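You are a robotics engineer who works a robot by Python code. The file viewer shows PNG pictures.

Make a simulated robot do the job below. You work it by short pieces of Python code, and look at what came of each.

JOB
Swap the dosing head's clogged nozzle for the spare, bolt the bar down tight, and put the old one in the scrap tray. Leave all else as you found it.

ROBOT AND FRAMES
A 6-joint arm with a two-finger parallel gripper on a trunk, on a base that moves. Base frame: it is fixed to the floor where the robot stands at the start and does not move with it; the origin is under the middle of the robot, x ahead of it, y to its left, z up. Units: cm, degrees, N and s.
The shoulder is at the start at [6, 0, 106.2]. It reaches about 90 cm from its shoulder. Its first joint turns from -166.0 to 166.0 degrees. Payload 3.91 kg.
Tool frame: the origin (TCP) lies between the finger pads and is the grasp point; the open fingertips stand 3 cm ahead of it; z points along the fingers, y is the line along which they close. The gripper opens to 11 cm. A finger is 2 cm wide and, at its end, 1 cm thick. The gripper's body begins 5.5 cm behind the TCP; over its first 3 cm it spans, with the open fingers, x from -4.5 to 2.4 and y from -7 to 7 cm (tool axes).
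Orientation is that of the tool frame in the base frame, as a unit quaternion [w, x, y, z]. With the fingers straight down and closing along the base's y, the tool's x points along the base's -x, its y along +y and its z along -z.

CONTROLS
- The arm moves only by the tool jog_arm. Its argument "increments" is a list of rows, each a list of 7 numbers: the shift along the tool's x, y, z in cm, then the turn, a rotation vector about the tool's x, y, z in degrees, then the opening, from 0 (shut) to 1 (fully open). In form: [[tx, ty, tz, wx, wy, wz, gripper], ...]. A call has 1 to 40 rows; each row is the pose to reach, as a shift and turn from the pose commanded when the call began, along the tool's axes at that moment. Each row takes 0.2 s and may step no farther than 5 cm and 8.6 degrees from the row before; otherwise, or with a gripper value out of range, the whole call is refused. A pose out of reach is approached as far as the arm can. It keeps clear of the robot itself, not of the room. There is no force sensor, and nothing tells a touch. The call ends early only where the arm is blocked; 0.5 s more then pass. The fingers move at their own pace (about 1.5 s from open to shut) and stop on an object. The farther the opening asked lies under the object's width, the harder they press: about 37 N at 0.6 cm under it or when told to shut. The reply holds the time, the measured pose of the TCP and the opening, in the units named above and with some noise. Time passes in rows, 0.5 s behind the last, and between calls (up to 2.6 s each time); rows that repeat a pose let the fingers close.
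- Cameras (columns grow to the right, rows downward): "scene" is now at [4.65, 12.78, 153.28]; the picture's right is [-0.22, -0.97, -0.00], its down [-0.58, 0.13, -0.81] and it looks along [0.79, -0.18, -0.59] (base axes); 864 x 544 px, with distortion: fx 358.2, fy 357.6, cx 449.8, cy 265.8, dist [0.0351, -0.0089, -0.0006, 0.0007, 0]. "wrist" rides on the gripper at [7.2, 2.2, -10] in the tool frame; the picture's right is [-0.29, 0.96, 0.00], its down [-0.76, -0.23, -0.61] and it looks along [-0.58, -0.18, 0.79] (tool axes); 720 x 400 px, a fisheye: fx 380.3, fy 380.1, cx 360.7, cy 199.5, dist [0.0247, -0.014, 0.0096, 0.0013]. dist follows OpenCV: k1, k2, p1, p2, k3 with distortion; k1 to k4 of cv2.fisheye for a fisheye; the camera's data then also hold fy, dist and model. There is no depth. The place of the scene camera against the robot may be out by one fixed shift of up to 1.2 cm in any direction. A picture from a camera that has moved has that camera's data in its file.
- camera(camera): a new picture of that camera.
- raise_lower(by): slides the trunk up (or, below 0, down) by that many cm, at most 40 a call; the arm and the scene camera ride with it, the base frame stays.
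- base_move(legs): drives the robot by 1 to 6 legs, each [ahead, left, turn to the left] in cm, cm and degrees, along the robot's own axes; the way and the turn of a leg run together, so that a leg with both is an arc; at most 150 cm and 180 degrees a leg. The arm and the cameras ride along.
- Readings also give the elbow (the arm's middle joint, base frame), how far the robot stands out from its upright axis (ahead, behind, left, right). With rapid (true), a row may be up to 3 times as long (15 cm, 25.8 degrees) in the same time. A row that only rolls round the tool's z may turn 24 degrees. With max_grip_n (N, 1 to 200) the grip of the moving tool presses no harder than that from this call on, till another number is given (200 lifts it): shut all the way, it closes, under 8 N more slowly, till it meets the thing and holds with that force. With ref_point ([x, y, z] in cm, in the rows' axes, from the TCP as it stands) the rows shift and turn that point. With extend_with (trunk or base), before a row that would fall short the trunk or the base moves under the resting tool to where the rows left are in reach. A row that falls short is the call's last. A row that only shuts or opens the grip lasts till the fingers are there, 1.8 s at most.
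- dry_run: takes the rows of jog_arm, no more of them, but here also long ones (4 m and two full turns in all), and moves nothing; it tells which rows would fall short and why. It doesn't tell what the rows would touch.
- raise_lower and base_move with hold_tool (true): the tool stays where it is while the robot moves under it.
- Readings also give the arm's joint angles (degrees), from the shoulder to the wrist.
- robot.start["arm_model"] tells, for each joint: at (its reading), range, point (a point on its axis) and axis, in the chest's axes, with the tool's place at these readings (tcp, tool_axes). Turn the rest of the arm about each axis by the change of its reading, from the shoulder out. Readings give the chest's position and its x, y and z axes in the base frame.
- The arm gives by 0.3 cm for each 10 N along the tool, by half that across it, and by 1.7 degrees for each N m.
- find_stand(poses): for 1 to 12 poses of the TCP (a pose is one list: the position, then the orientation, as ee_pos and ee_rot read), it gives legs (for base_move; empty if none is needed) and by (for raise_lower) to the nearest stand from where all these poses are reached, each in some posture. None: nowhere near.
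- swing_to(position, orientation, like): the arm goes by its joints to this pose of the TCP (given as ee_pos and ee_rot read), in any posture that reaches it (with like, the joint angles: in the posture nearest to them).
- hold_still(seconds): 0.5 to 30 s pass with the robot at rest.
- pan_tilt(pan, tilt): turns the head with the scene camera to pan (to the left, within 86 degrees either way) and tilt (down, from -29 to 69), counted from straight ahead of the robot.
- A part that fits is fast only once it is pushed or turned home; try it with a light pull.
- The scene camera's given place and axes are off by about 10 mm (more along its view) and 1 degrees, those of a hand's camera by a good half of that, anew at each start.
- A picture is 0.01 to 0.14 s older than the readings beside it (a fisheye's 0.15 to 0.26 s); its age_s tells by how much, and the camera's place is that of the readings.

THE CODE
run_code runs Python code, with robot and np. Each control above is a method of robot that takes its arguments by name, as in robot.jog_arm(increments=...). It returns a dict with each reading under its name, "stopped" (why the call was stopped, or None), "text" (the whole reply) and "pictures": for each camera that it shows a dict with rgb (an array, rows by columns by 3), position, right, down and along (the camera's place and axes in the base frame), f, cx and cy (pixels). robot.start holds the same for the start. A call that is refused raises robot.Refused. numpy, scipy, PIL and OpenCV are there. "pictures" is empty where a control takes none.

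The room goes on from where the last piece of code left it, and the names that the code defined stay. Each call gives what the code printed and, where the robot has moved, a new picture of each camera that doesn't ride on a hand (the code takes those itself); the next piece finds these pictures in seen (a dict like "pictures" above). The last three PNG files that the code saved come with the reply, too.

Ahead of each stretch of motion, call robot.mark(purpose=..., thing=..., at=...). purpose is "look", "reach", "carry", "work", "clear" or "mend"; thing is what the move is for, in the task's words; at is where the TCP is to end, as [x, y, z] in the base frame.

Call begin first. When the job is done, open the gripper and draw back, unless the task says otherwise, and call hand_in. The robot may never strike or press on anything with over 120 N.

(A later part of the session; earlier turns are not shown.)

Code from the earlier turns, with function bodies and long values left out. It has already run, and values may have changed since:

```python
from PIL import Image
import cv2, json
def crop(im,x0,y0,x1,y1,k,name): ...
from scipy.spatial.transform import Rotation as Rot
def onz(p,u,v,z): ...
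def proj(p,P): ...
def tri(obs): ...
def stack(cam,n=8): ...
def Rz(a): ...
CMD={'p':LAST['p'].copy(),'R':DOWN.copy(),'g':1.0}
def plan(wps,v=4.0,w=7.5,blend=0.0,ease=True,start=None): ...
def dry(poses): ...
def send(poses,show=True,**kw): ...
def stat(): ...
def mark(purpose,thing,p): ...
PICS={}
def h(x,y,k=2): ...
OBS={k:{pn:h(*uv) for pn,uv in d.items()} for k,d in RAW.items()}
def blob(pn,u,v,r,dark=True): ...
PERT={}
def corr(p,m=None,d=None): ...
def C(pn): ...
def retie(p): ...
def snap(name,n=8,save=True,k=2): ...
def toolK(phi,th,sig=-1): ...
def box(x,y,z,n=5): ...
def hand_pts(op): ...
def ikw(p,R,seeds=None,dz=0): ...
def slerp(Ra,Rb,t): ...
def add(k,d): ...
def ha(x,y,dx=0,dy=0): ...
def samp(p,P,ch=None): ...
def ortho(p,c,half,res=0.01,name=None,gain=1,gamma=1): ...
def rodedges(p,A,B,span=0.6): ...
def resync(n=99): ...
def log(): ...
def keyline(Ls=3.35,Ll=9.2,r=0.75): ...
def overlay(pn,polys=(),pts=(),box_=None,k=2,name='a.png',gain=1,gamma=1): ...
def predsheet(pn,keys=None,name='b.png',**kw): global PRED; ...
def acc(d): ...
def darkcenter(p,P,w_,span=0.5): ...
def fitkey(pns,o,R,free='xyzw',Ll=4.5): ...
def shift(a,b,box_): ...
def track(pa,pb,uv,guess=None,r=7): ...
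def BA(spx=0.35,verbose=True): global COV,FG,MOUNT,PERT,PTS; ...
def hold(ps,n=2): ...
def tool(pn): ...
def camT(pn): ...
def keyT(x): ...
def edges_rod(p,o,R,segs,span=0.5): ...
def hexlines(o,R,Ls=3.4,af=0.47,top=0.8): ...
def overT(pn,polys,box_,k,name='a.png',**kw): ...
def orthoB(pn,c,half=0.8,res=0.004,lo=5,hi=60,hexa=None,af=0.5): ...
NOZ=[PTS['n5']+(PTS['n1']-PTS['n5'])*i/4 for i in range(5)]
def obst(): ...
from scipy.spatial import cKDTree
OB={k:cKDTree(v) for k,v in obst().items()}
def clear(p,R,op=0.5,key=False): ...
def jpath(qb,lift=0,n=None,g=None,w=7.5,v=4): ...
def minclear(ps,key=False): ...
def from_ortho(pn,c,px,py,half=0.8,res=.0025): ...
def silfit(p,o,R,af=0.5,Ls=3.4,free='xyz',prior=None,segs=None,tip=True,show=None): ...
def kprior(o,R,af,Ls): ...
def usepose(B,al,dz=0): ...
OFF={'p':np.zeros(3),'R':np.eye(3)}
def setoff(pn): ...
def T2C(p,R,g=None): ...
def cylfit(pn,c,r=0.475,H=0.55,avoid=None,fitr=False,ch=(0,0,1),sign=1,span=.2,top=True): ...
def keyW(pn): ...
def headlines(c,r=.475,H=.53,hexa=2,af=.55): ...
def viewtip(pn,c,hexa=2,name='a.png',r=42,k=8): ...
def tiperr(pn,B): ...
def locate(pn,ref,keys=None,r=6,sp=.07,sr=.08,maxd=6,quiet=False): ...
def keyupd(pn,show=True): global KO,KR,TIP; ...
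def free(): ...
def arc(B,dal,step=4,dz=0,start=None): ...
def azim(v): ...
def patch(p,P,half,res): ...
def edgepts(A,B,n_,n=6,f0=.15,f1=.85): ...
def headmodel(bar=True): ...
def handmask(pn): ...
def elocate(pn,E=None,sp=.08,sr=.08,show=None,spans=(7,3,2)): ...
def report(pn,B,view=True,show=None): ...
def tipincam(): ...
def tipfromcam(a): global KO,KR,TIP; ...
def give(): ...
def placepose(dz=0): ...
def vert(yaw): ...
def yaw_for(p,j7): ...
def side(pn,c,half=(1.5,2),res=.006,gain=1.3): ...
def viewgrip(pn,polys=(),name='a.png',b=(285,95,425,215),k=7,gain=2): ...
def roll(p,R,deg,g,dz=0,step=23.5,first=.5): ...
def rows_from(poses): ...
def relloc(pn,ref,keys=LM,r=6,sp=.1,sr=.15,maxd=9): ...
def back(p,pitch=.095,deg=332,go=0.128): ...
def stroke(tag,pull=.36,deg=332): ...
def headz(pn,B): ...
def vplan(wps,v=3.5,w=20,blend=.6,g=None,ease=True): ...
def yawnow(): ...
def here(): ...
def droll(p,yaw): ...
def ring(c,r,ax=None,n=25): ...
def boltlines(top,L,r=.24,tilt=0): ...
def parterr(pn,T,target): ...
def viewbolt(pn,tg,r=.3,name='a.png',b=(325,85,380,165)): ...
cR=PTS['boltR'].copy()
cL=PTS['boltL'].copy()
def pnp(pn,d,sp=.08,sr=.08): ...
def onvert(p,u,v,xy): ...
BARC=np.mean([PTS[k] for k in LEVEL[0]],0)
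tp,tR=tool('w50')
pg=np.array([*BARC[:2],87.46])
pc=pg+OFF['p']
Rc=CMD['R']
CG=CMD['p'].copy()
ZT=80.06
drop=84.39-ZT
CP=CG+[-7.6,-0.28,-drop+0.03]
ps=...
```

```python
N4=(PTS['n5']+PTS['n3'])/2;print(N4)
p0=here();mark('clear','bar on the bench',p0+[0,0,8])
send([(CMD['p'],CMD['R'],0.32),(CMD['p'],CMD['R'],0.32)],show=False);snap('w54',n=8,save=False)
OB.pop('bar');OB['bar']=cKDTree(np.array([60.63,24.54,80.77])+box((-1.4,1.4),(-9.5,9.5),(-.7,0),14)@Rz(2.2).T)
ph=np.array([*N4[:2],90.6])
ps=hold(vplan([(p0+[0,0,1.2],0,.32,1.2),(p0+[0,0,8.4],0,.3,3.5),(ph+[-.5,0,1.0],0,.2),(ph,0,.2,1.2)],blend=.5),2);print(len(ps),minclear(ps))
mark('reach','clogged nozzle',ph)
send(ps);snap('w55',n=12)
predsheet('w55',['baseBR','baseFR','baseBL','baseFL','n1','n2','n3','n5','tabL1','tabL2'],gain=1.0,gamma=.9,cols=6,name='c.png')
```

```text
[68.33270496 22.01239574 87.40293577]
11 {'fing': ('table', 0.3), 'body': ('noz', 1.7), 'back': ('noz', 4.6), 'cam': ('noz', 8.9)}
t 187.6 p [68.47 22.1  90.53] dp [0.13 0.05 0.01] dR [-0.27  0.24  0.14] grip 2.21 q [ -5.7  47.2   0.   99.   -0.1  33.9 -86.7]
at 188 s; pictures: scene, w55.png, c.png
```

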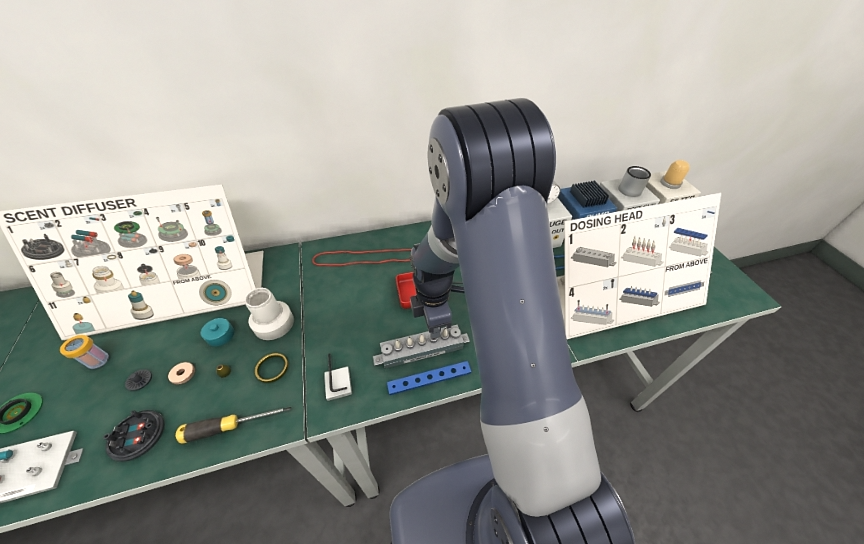

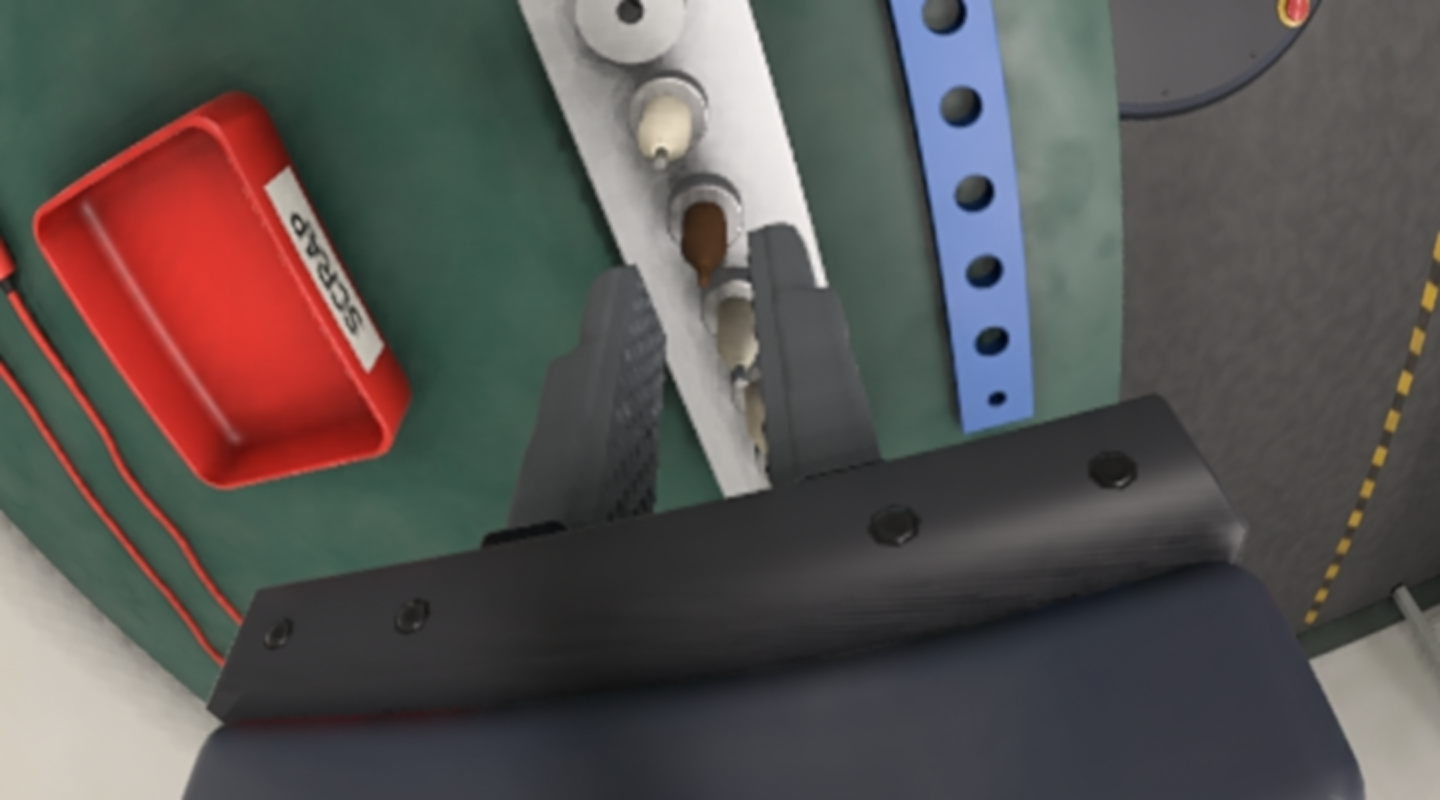

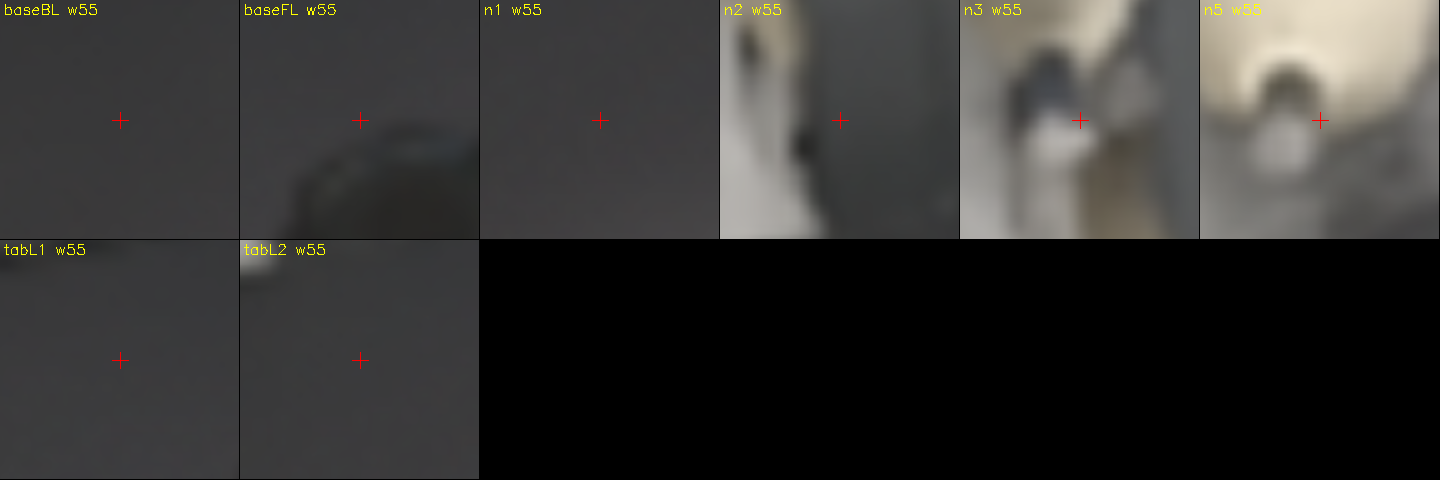

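```python
PTS['bossR']=np.array([*cR[:2],84.39]);PTS['bossL']=np.array([*cL[:2],84.39])
g=proj(C('w55'),PTS['bossR'])[0];b_=blob('w55',*h(630,11),7) if False else h(630,11);PRED['bossR']=('w55',*g)
pnp('w55',{'n3':(-22,18),'n5':(-36,25),'bossR':tuple((np.array(b_)-g)*10)})
tp,tR=tool('w55');print('true-cmd',(tp-CMD['p']).round(3))
TR=[tri([(C('w50'),*h(*a)),(C('w55'),*h(*b)),(C('w46'),*h(*c))])for a,b,c in(((182,33),(200,113),(357,548)),((15,152),(37,220),(128,478)))]+[tri([(C('w50'),*h(*a)),(C('w55'),*h(*b)),(C('w51'),*h(*c))]) for a,b,c in(((353,375),(386,449),(308,456)),((190,421),(222,486),(143,494)))]
for X,e in TR: print(X.round(2),np.round(e,2))
pg=np.array([*N4[:2],87.6]);pc=pg+(CMD['p']-tp)*[.8,.8,.5];Rc=CMD['R']
mark('reach','clogged nozzle',pg)
send(plan([(pc,Rc,0.18)],v=1.0)+[(pc,Rc,0.18),(pc,Rc,0.0)]);snap('w56',n=8,save=False);viewgrip('w56',[],'b.png',gain=1.2,b=(285,70,425,215))
CN=pc.copy()
mark('carry','clogged nozzle out of its seat',pg+[0,0,3])
send(hold(plan([(pc+[0,0,.6],None,0,.25),(pc+[0,0,2.6],None,0,.6)]),2));snap('w57',n=12,save=False);viewgrip('w57',[],'a.png',gain=1.2,b=(285,50,425,195));
```

```text
w55 [-0.127 -0.01  -0.101  0.037 -0.    -0.037] [-0.3  0.2  0.3 -0.6  0.   0.4]
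true-cmd [ 0.008  0.037 -0.094]
[80.5  15.07 83.38] [0.27 0.21 0.3 ]
[89.94 15.17 83.06] [0.1  0.18 0.11]
[81.35 27.65 82.94] [0.06 0.05 0.07]
[90.   27.68 82.75] [0.12 0.03 0.1 ]
t 189.4 p [68.4  21.93 87.59] dp [ 0.07 -0.05 -0.06] dR [0.13 0.34 0.25] grip 0.94 q [ -5.3  51.4   0.   98.4   0.7  30.3 -87.7]
t 191.6 p [68.35 22.07 90.3 ] dp [0.02 0.09 0.05] dR [0.13 0.34 0.25] grip 0.93 q [ -5.3  47.5   0.   99.    0.6  33.5 -87.6]
at 192 s; pictures: scene, b.png, a.png
```

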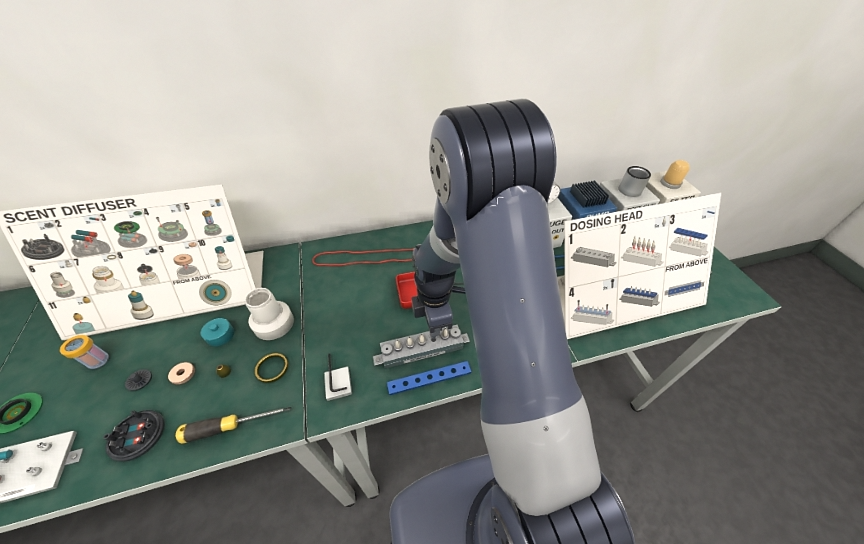

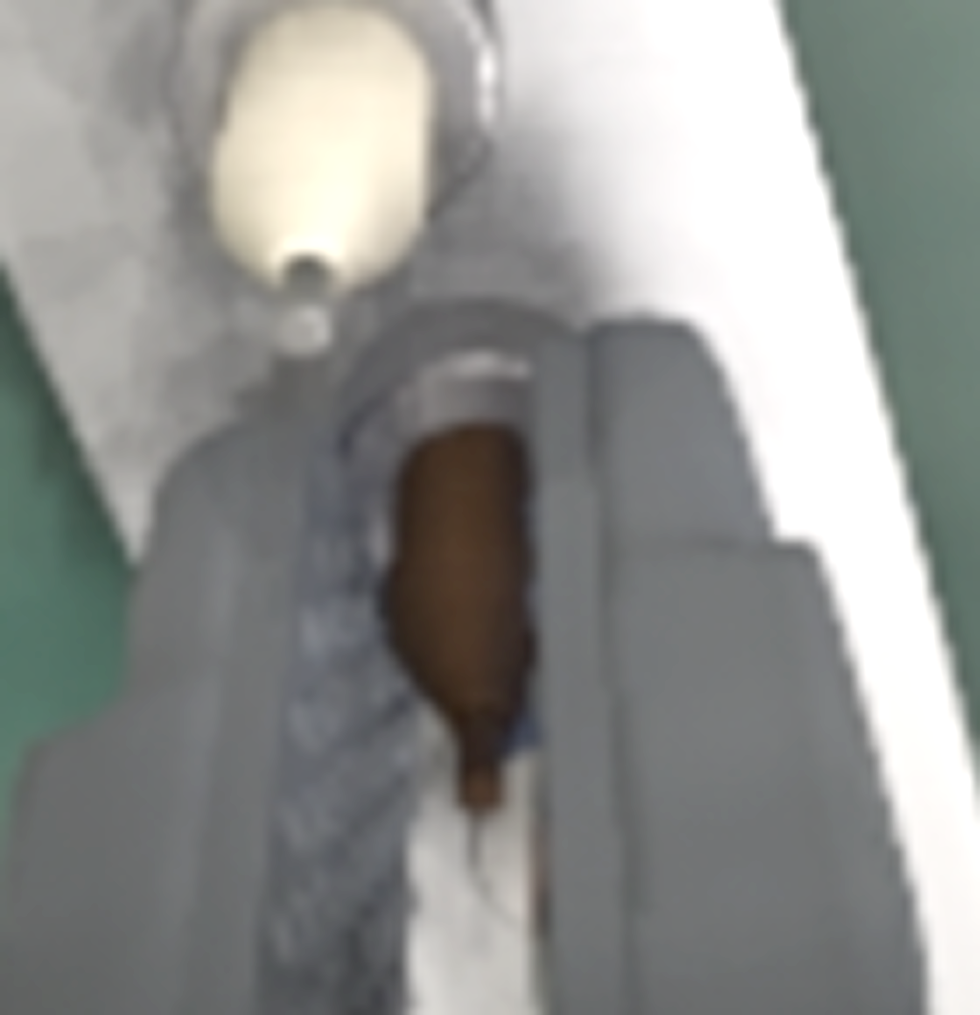

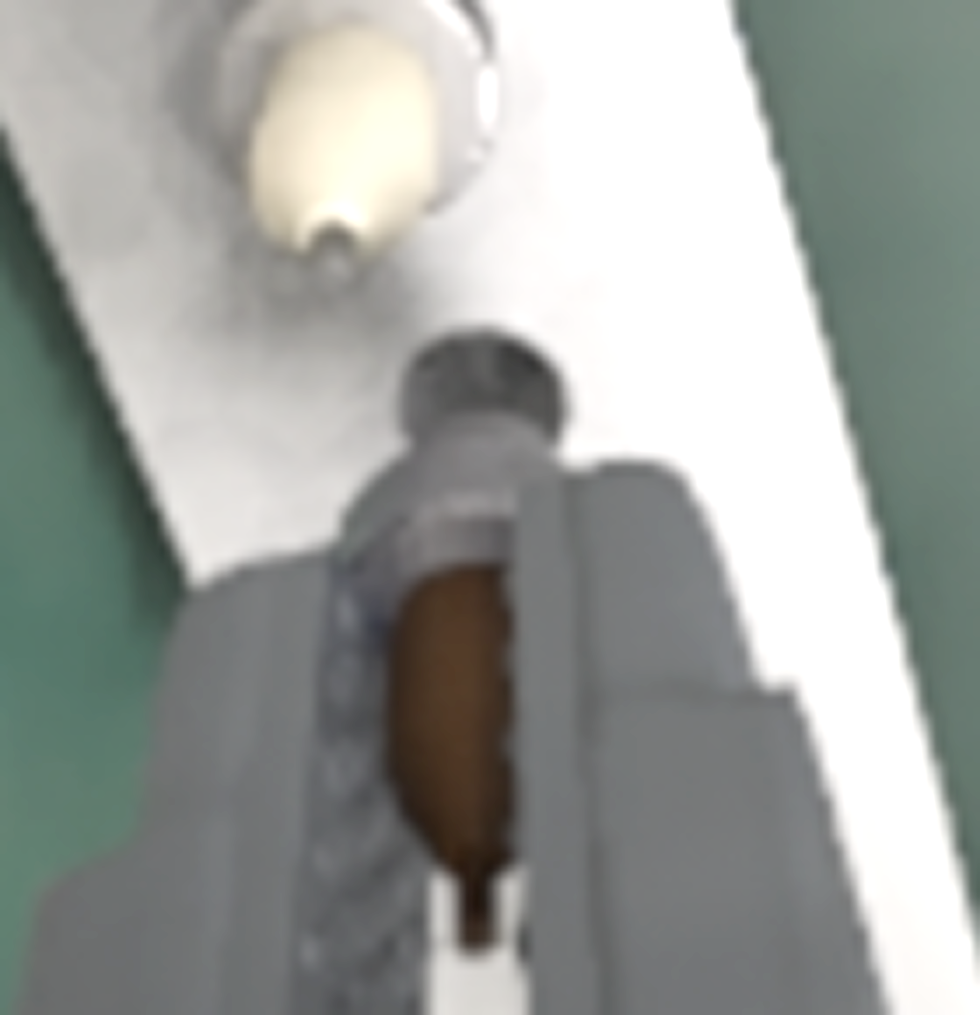

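```python
p0=here();pt=np.array([85.3,21.0,86.2])
ps=vplan([(p0+[1.2,0,1.2],0,0,2),(pt+[-1.5,0,5.0],0,0,3.8),(pt+[0,0,1],0,0,2.2),(pt,0,0,.6)],blend=.6)
print(dry(ps));mark('carry','clogged nozzle into the scrap tray',pt)
send(ps);snap('w58',n=4,save=False)
mark('clear','clogged nozzle in the scrap tray',pt+[0,0,6])
p0=here()
send([(CMD['p'],CMD['R'],0.26)]+vplan([(p0+[0,0,.3],0,.26,.5),(p0+[-1,-1,6.5],0,.26,3)])[0:],show=True) if False else None
ps=[(CMD['p'],CMD['R'],0.28)];g0=CMD['g'];CMD['g']=.28;ps+=vplan([(p0+[0,0,5.5],0,.28,2.5)]);CMD['g']=g0
send(ps);snap('w59',n=6)
```

```text
every row is in reach
t 194.2 p [85.27 20.89 86.01] dp [-0.03 -0.15 -0.11] dR [-0.02 -0.09  0.25] grip 0.93 q [ -2.9  68.8   0.   59.2   0.2  51.8 -89.7]
t 196.2 p [85.32 20.8  91.5 ] dp [ 0.02 -0.24 -0.12] dR [-0.09  0.05  0.25] grip 3.04 q [ -2.9  62.9   0.   59.9   0.2  56.9 -89.7]
at 196 s; pictures: scene, w59.png
```

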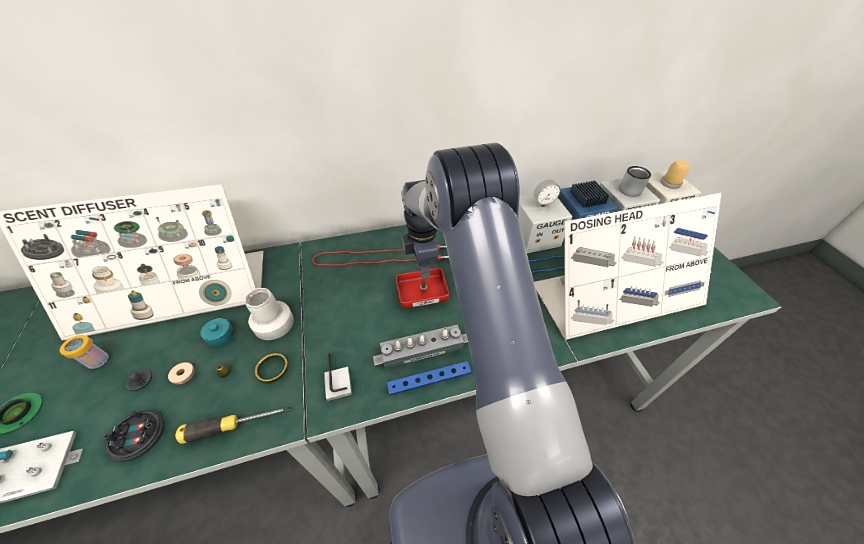

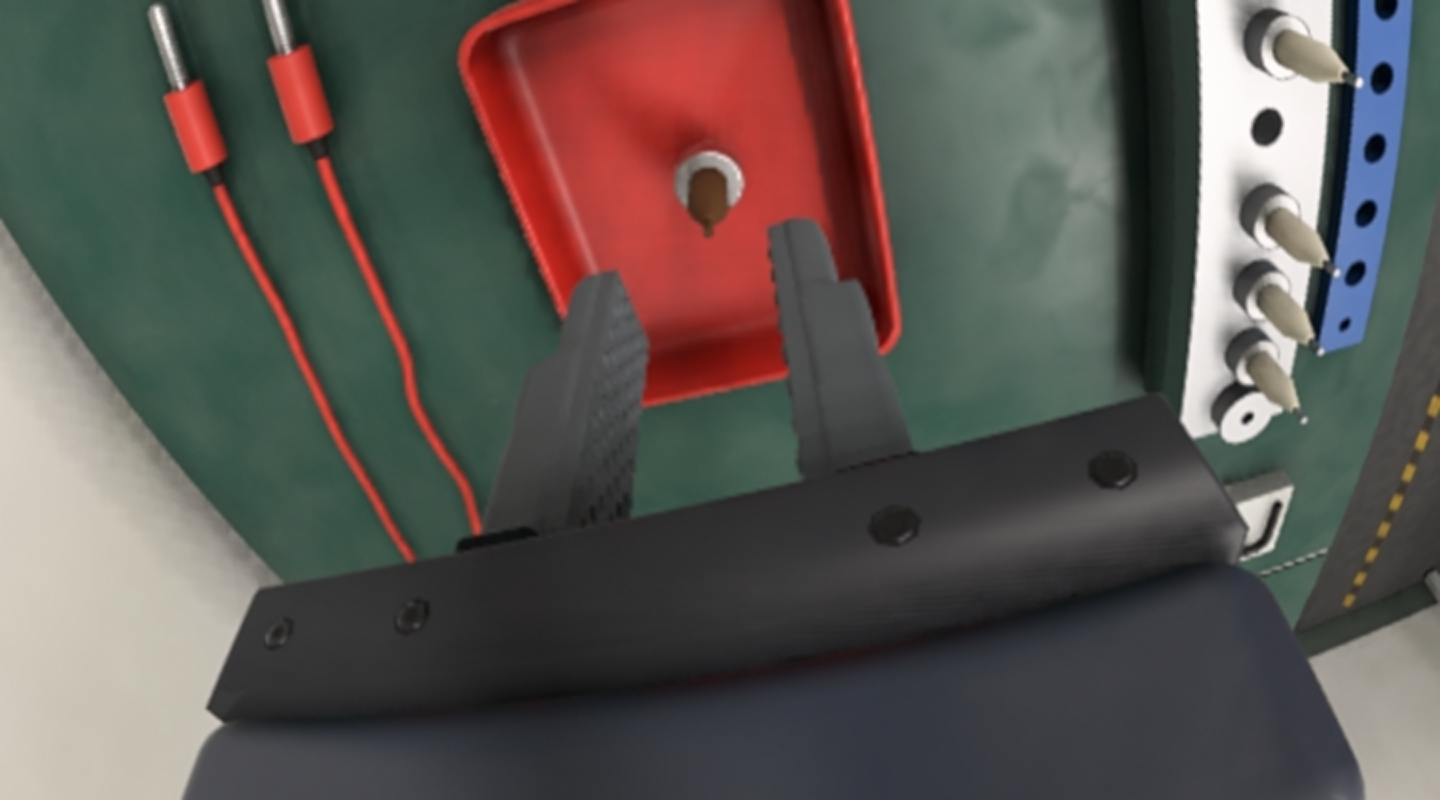

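```python
import inspect
for pn in PICS:
    try:
        c=C(pn); u=proj(c,np.array([71.8,3.85,86.5]))
        u=np.ravel(u)
        if 0<u[0]<720 and 0<u[1]<400 and np.dot(np.array([71.8,3.85,86.5])-c['position'],c['along'])>0: print(pn,np.round(c['position'],1),np.round(u,1), round(np.linalg.norm(np.array([71.8,3.85,86.5])-c['position']),1))
    except Exception as e: print(pn,'E',e)
```

```text
w1 [ 67.8   9.1 100.5] [323.9 109.7] 15.5
w2 [65.1 14.2 99.8] [218.4 181.9] 18.1
w3 [ 65.1  11.5 104.2] [263.6 131.1] 20.4
w4 [ 61.   19.5 104.5] [173.3 210.3] 26.2
w7 [53.8 52.6 88.9] [  8.9 113.6] 52.1
w7b [53.8 52.6 88.9] [  9.9 111.1] 52.1
w10 [55.3 51.2 93.9] [27.8 67.1] 50.7
w24 [67.4 24.7 96.2] [351.3  24.8] 23.4
w25 [66.8 24.8 94.6] [375.7  39.9] 23.1
w26 [66.8 24.5 94.5] [377.4  39.8] 22.7
w27 [66.8 24.7 94.2] [381.9  40.3] 22.8
w28 [65.6 24.3 94.3] [377.   76.6] 22.7
w29 [64.8 24.  94.2] [373.  100.3] 22.7
w30 [62.4 21.7 96.5] [310.3 175.2] 22.5
w31 [55.2 51.4 86.8] [  0.9 122.6] 50.4
w32 [53.9 52.3 88.7] [ 14.1 113.2] 51.6
w42 [74.5  4.6 97.7] [273.    2.3] 11.5
w43 [74.5  4.6 97.6] [272.3   2.6] 11.4
w44 [ 76.3  15.9 100.9] [629.3  60.8] 19.3
w46 [74.3 -7.2 99.3] [333.4 221.3] 17.1
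w47 [74.3 -7.2 98.9] [332.9 226. ] 16.8
w48 [74.2 -7.2 98.5] [328.7 232.9] 16.5
w49 [74.2 -7.2 97.3] [328.4 252. ] 15.6
at 196 s; pictures: none, as the robot has not moved
```

```python
ims=[]
SP0=np.array([71.8,3.85,85.0])
for pn in ['w1','w2','w3','w4','w24','w30','w44','w46','w49']:
    im=side(pn,SP0,half=(1.6,3.2),res=.012,gain=1.2)
    cv2.putText(im,pn,(5,20),0,.7,(255,255,0),2)
    ims.append(im)
Image.fromarray(np.vstack([np.hstack(ims[:5]),np.hstack(ims[5:]+[ims[0]*0])])).save('a.png')
```

```text
at 196 s; pictures: a.png
```

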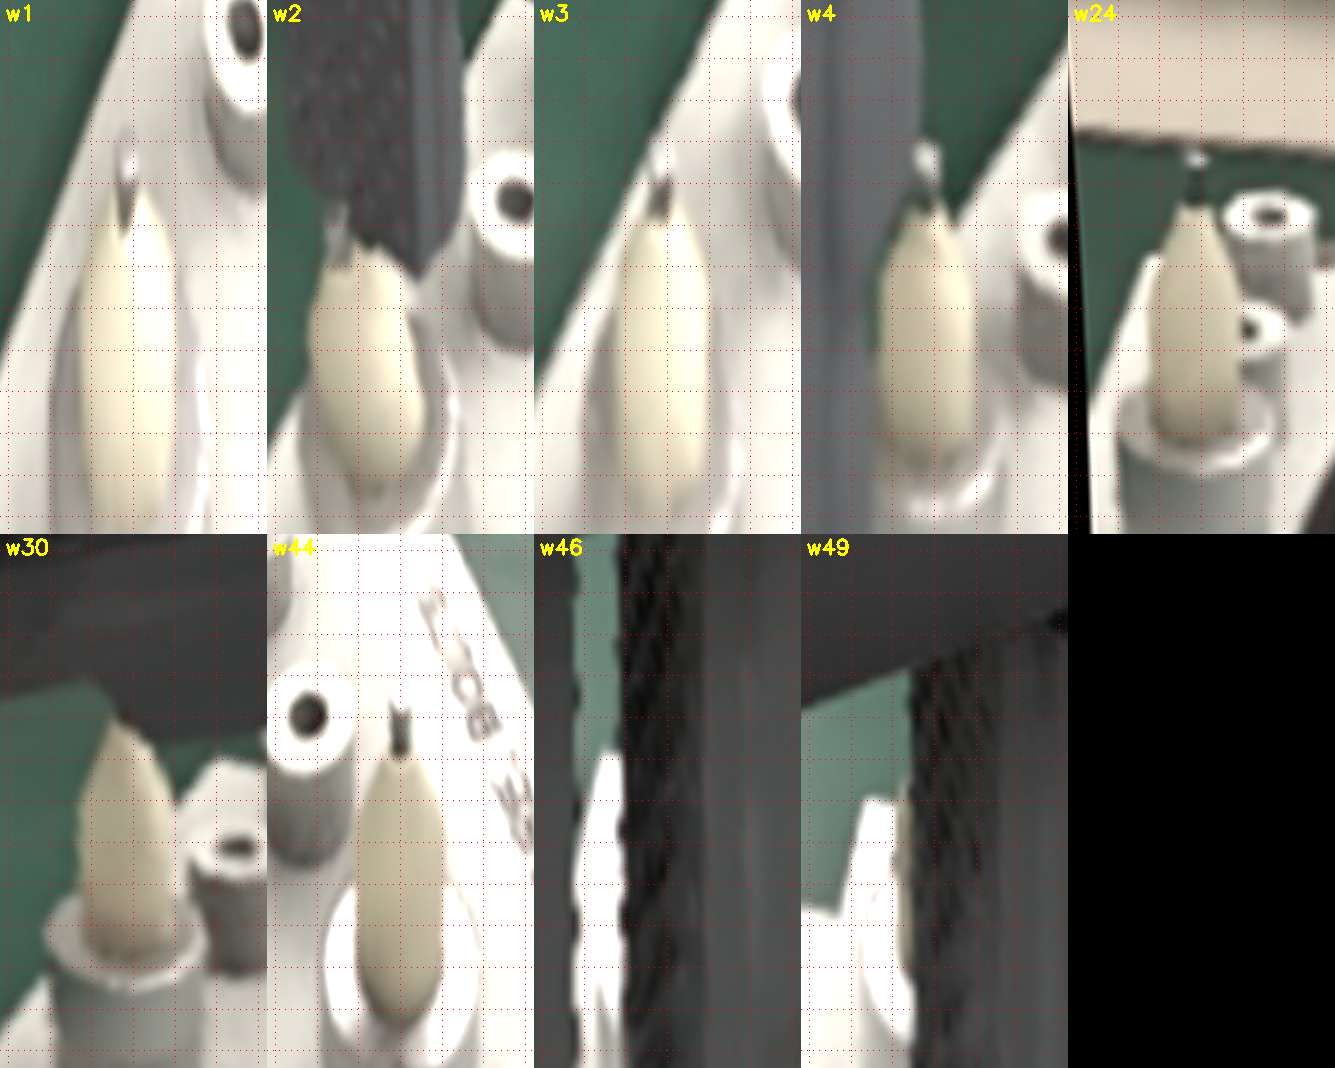

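```python
SP=np.array([71.85,3.88,86.3])
for pn in ['w54','w55','w56','w57','w58','w59']:
    tp,tR=tool(pn);print(pn,tp.round(2),PICS[pn]['cp'].round(2),Rot.from_matrix(tR@vert(92).T).as_rotvec(degrees=True).round(2))
ps=vplan([((SP[0],SP[1],90.4),0,0.28)],v=4)
print(len(ps),minclear(ps))
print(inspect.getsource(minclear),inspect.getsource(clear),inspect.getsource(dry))
dry(ps)
Image.fromarray(np.vstack([np.hstack([PICS['w55']['rgb'],PICS['w56']['rgb']]),np.hstack([PICS['w57']['rgb'],PICS['w59']['rgb']])]).astype(np.uint8)).save('a.png')
```

```text
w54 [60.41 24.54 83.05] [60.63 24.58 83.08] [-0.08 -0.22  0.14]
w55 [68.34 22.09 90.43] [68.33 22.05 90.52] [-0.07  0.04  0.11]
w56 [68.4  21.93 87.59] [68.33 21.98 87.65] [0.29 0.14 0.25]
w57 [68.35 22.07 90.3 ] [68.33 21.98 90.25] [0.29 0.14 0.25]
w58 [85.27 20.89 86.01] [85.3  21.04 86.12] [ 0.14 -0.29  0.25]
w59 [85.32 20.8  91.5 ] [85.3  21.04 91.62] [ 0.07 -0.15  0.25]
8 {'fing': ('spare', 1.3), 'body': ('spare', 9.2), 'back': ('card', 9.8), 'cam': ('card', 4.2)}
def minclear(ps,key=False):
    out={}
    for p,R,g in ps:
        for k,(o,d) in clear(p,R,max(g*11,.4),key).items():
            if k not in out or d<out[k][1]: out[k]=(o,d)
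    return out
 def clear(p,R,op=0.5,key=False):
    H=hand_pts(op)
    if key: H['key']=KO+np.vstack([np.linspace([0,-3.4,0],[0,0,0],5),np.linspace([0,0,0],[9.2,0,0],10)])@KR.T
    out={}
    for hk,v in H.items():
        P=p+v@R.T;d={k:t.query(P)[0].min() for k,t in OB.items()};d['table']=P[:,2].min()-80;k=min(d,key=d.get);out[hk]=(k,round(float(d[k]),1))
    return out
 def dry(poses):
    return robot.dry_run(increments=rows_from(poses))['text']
at 196 s; pictures: scene, a.png
```

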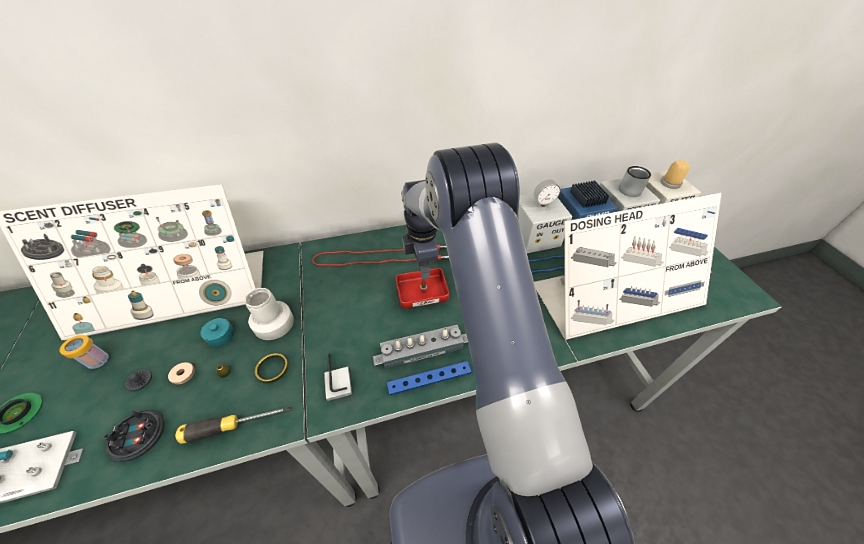

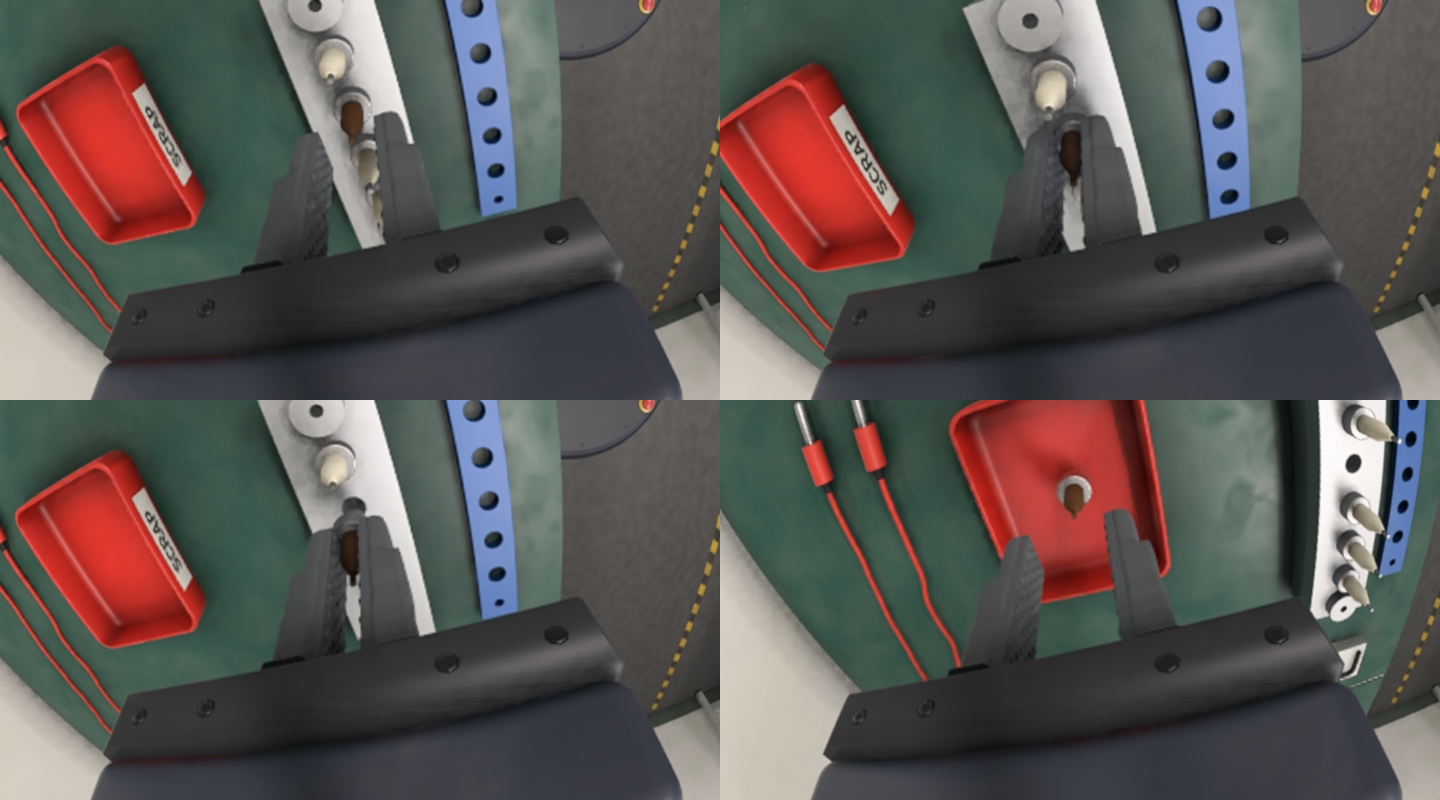

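```python
s=stack('scene',8)
rgb=s['rgb'] if isinstance(s,dict) else s
im=cv2.resize(np.asarray(rgb,np.float32)[190:340,555:725],None,fx=7,fy=7,interpolation=cv2.INTER_CUBIC)
Image.fromarray(np.clip(im,0,255).astype(np.uint8)).save('a.png')
im=cv2.resize(np.asarray(rgb,np.float32)[255:405,315:485],None,fx=7,fy=7,interpolation=cv2.INTER_CUBIC)
Image.fromarray(np.clip(im,0,255).astype(np.uint8)).save('b.png')
```

```text
at 196 s; pictures: a.png, b.png
```

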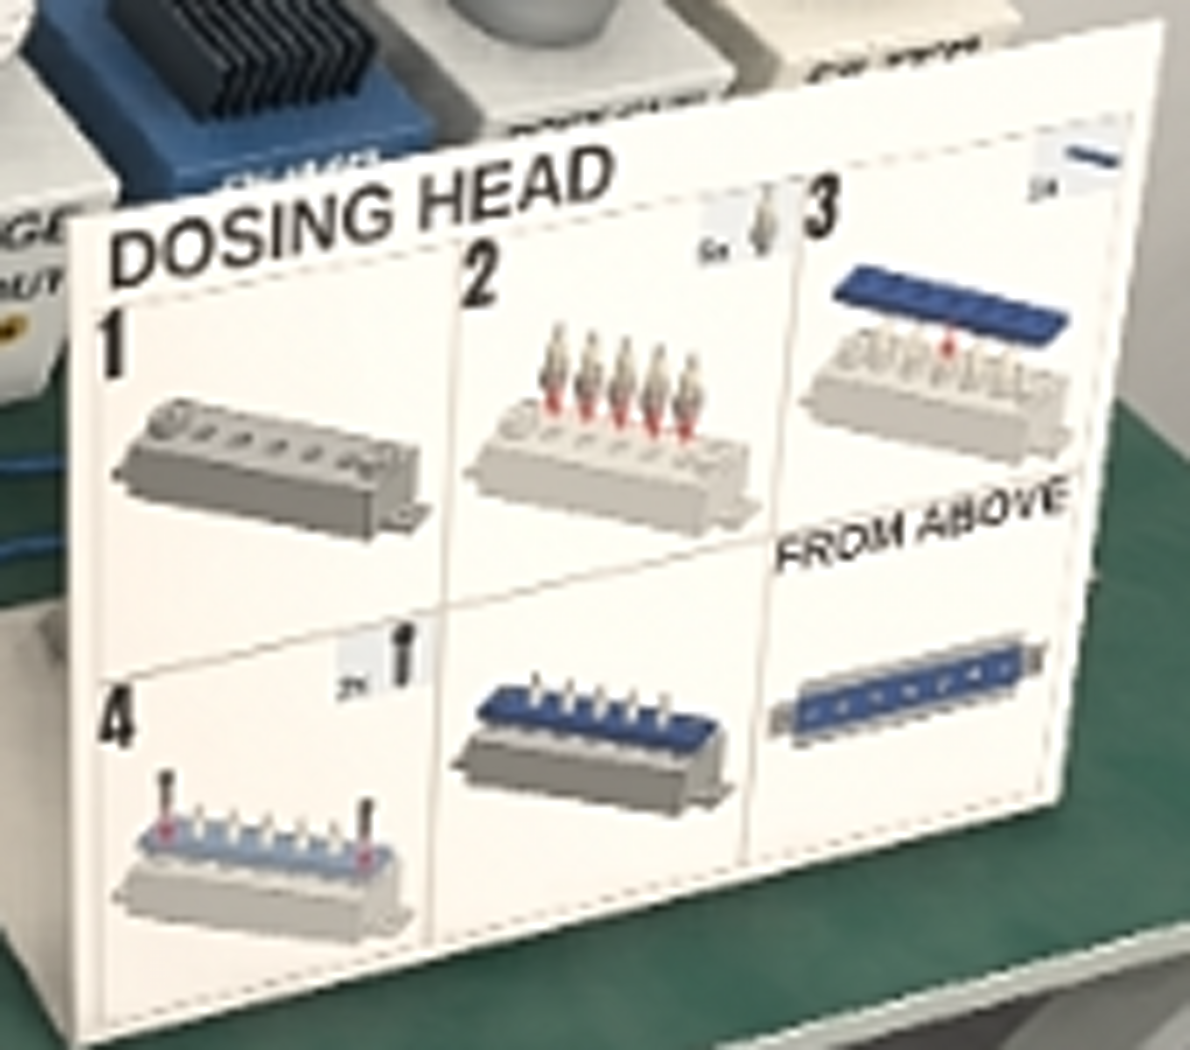

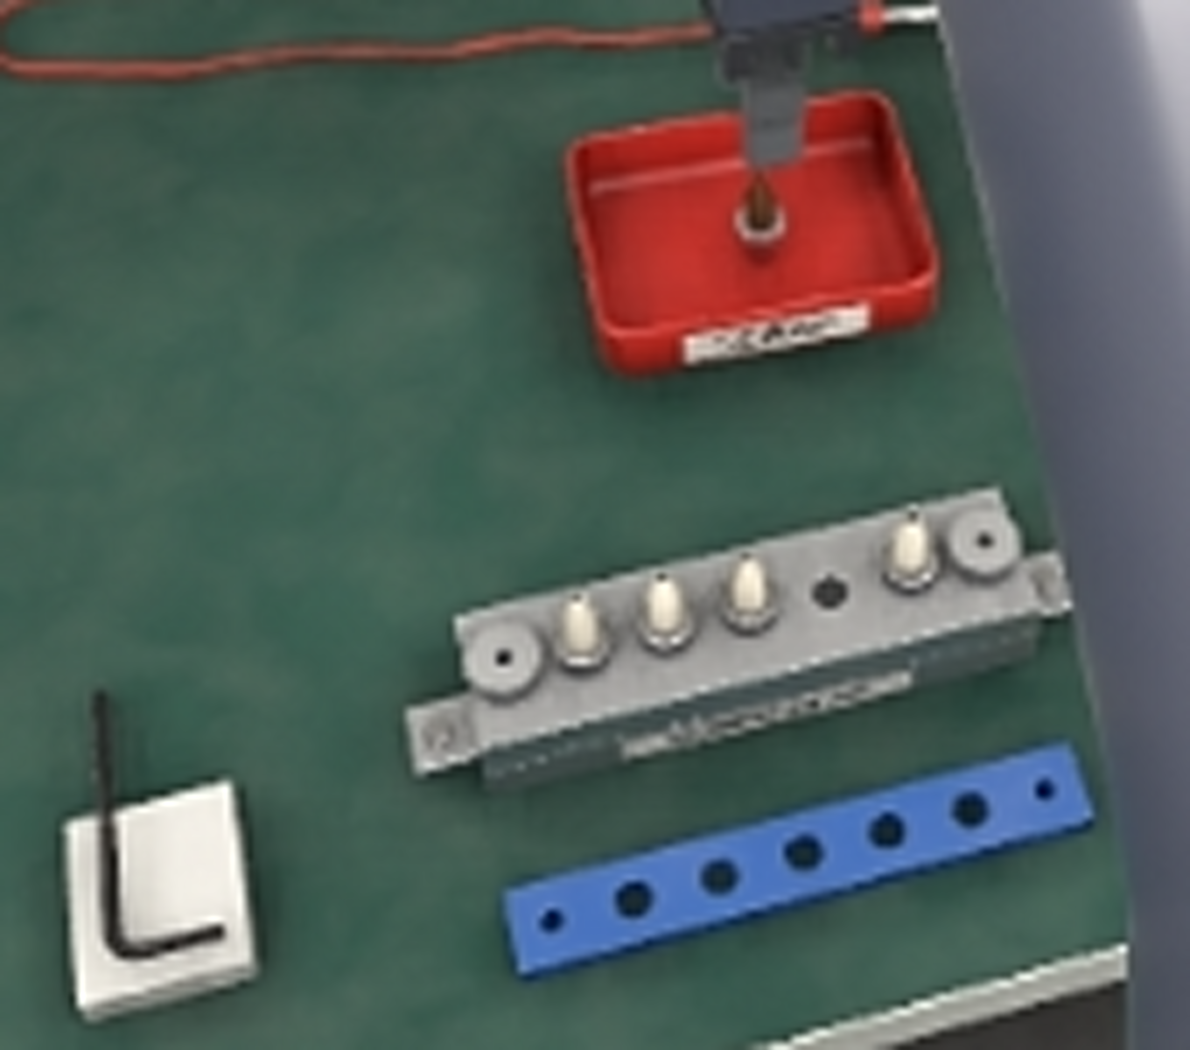

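```python
mark('reach','spare nozzle',(SP[0],SP[1],86.5))
ps=vplan([((SP[0],SP[1],91.3),0,0.28),((SP[0],SP[1],89.4),0,0.28,2.0)],v=4.2,blend=.5)
print(len(ps),minclear(ps));print(np.round([p[0] for p in ps],2))
send(hold(ps,2))
snap('w60')
```

```text
9 {'fing': ('spare', 1.5), 'body': ('spare', 8.2), 'back': ('card', 9.8), 'cam': ('card', 4.2)}
[[84.77 20.36 91.61]
 [83.18 18.34 91.56]
 [80.85 15.38 91.49]
 [78.51 12.4  91.42]
 [76.16  9.41 91.35]
 [73.82  6.43 91.28]
 [72.06  4.18 90.8 ]
 [71.85  3.92 89.73]
 [71.85  3.92 89.32]]
t 198.9 p [71.88  3.91 89.45] dp [ 0.04 -0.01  0.13] dR [-0.09  0.05  0.25] grip 3.04 q [  17.7   53.2    0.    87.4    0.3   39.2 -110.5]
at 199 s; pictures: scene, w60.png
```

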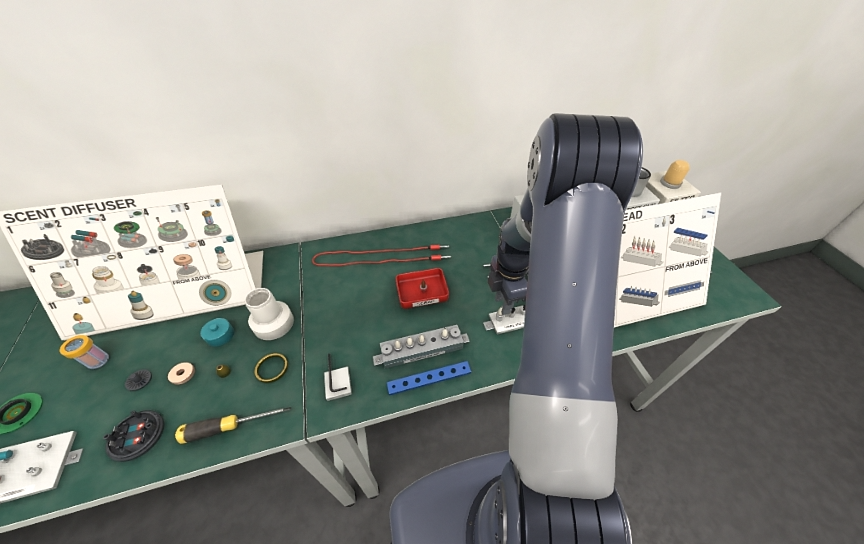

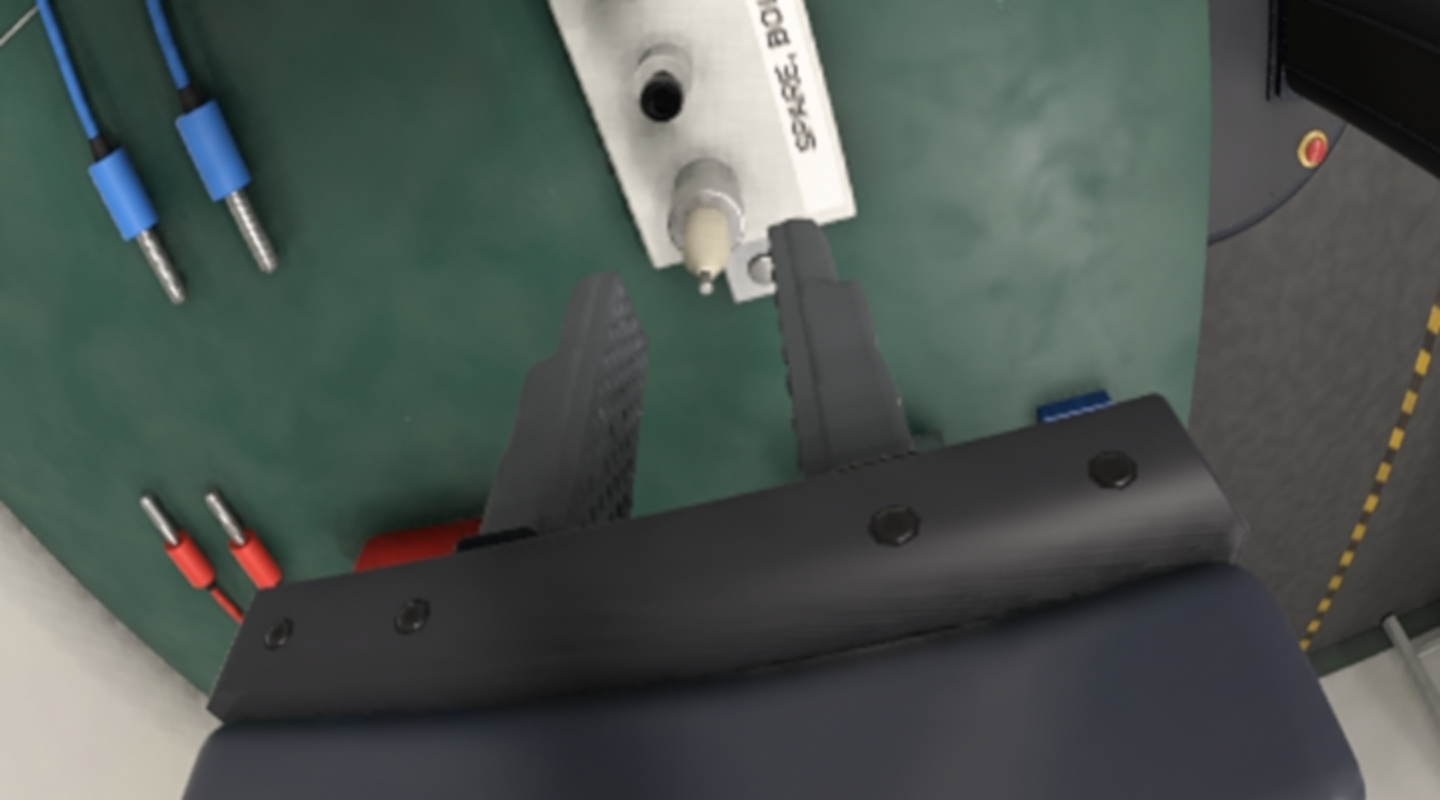

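```python
def noz(c,zc):
    x,y=c[:2]
    return [ring(np.array([x,y,zc]),0.9),ring(np.array([x,y,zc]),0.55),np.array([[x,y,zc],[x,y,zc+3.0]])]
a=overlay('w60',noz(SP,83.3),[SP],box_=(315,70,395,160),k=9,name=None)
b=overlay('w55',noz(N4,84.39),[np.array([N4[0],N4[1],87.4])],box_=(315,70,395,160),k=9,name=None)
Image.fromarray(np.hstack([a,b])).save('a.png')
print(tool('w60')[0],tool('w55')[0],PERT.get('w60'),PERT.get('w55'))
```

```text
[71.88421193  3.91271973 89.45      ] [68.34002042 22.08966628 90.42892191] None [-0.12654486 -0.01005407 -0.10107809  0.03695169 -0.00011455 -0.03667845]
at 199 s; pictures: a.png
```

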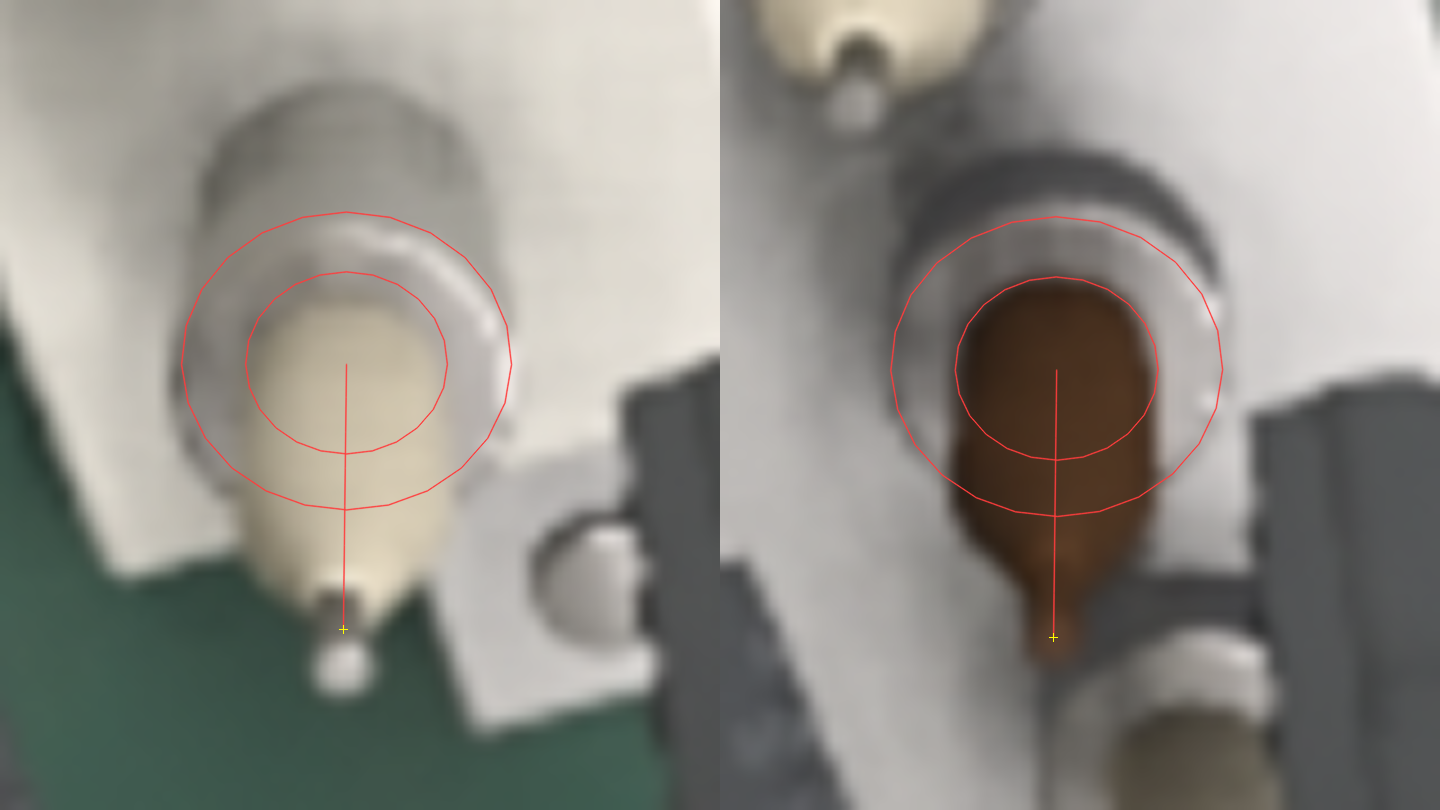

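```python
def sidept(pn,c,col,row,half=(1.6,3.2),res=.012):
    p=C(pn);v=np.array(c)-p['position'];u_=np.cross([0,0,1],v);u_/=np.linalg.norm(u_)
    P=np.array(c)+(col*res-half[0])*-u_+np.array([0,0,half[1]-row*res]);return proj(p,P)[0]
ob={'w24':sidept('w24',SP0,1196-1068,158),'w4':sidept('w4',SP0,928-801,157),'w3':sidept('w3',SP0,661-534,158),'w1':sidept('w1',SP0,127,160),'w60':np.array([315+(343+.5)/9-.5,70+(668+.5)/9-.5])}
print(tri([(C(k),*v) for k,v in ob.items()]))
print(tri([(C(k),*v) for k,v in ob.items() if k in('w24','w60')]))
print(tri([(C(k),*v) for k,v in ob.items() if k in('w4','w60')]))
print(locate('w60','w46'))
print(tri([(C(k),*v) for k,v in ob.items()]))
print([ (k,list(OBS[k].keys())) for k in ['post1','hFL','htab1','htab2','hFR','hBR']])
overlay('w60',[ring(PTS['post1'],.75)],[PTS[k] for k in ['post1','hFL','htab1','htab2']],box_=(270,0,450,160),k=6)
```

```text
(array([71.83614463,  3.96853359, 86.3995264 ]), [np.float64(0.04090760312439833), np.float64(0.022724372470615536), np.float64(0.031116355126255813), np.float64(0.029343261533734975), np.float64(0.07156706557377365)])
(array([71.85905215,  4.02770846, 86.38748209]), [np.float64(0.03198803049281451), np.float64(0.03198803049280981)])
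(array([71.8425446 ,  3.99188481, 86.42943363]), [np.float64(0.04408071833360656), np.float64(0.04408071833359034)])
Traceback (most recent call last):
  File "code108", line 8, in <module>
    print(locate('w60','w46'))
          ~~~~~~^^^^^^^^^^^^^
  File "code48", line 11, in locate
    b=proj(C(ref),X)-np.array([OBS[k][ref] for k in K])
      ~~~~^^^^^^^^^^
  File "code2", line 15, in proj
    P=np.atleast_2d(np.array(P,float))-np.array(p['position'])
      ~~~~~~~~~~~~~~~~~~~~~~~~~~~~~~~~^~~~~~~~~~~~~~~~~~~~~~~~
ValueError: operands could not be broadcast together with shapes (1,0) (3,)
at 199 s; pictures: none, as the robot has not moved
```

```python
SP=np.array([71.84,4.0,86.4])
CS=np.array([71.81,4.01,86.52])
ps=plan([(CS,None,0.2)],v=1.6)
ps=ps+[(CS,CMD['R'],0.0)]
send(hold(ps,1))
snap('w61')
a=overlay('w61',box_=(310,95,400,205),k=8,name=None,gain=1.5)
b=overlay('w56',box_=(310,95,400,205),k=8,name=None,gain=1.5)
Image.fromarray(np.hstack([a,b])).save('a.png')
```

```text
t 200.7 p [71.74  4.05 86.48] dp [-0.07  0.04 -0.04] dR [0.03 0.38 0.14] grip 0.9 q [  17.5   57.1    0.    86.7    0.3   36.3 -110.2]
at 201 s; pictures: scene, w61.png, a.png
```

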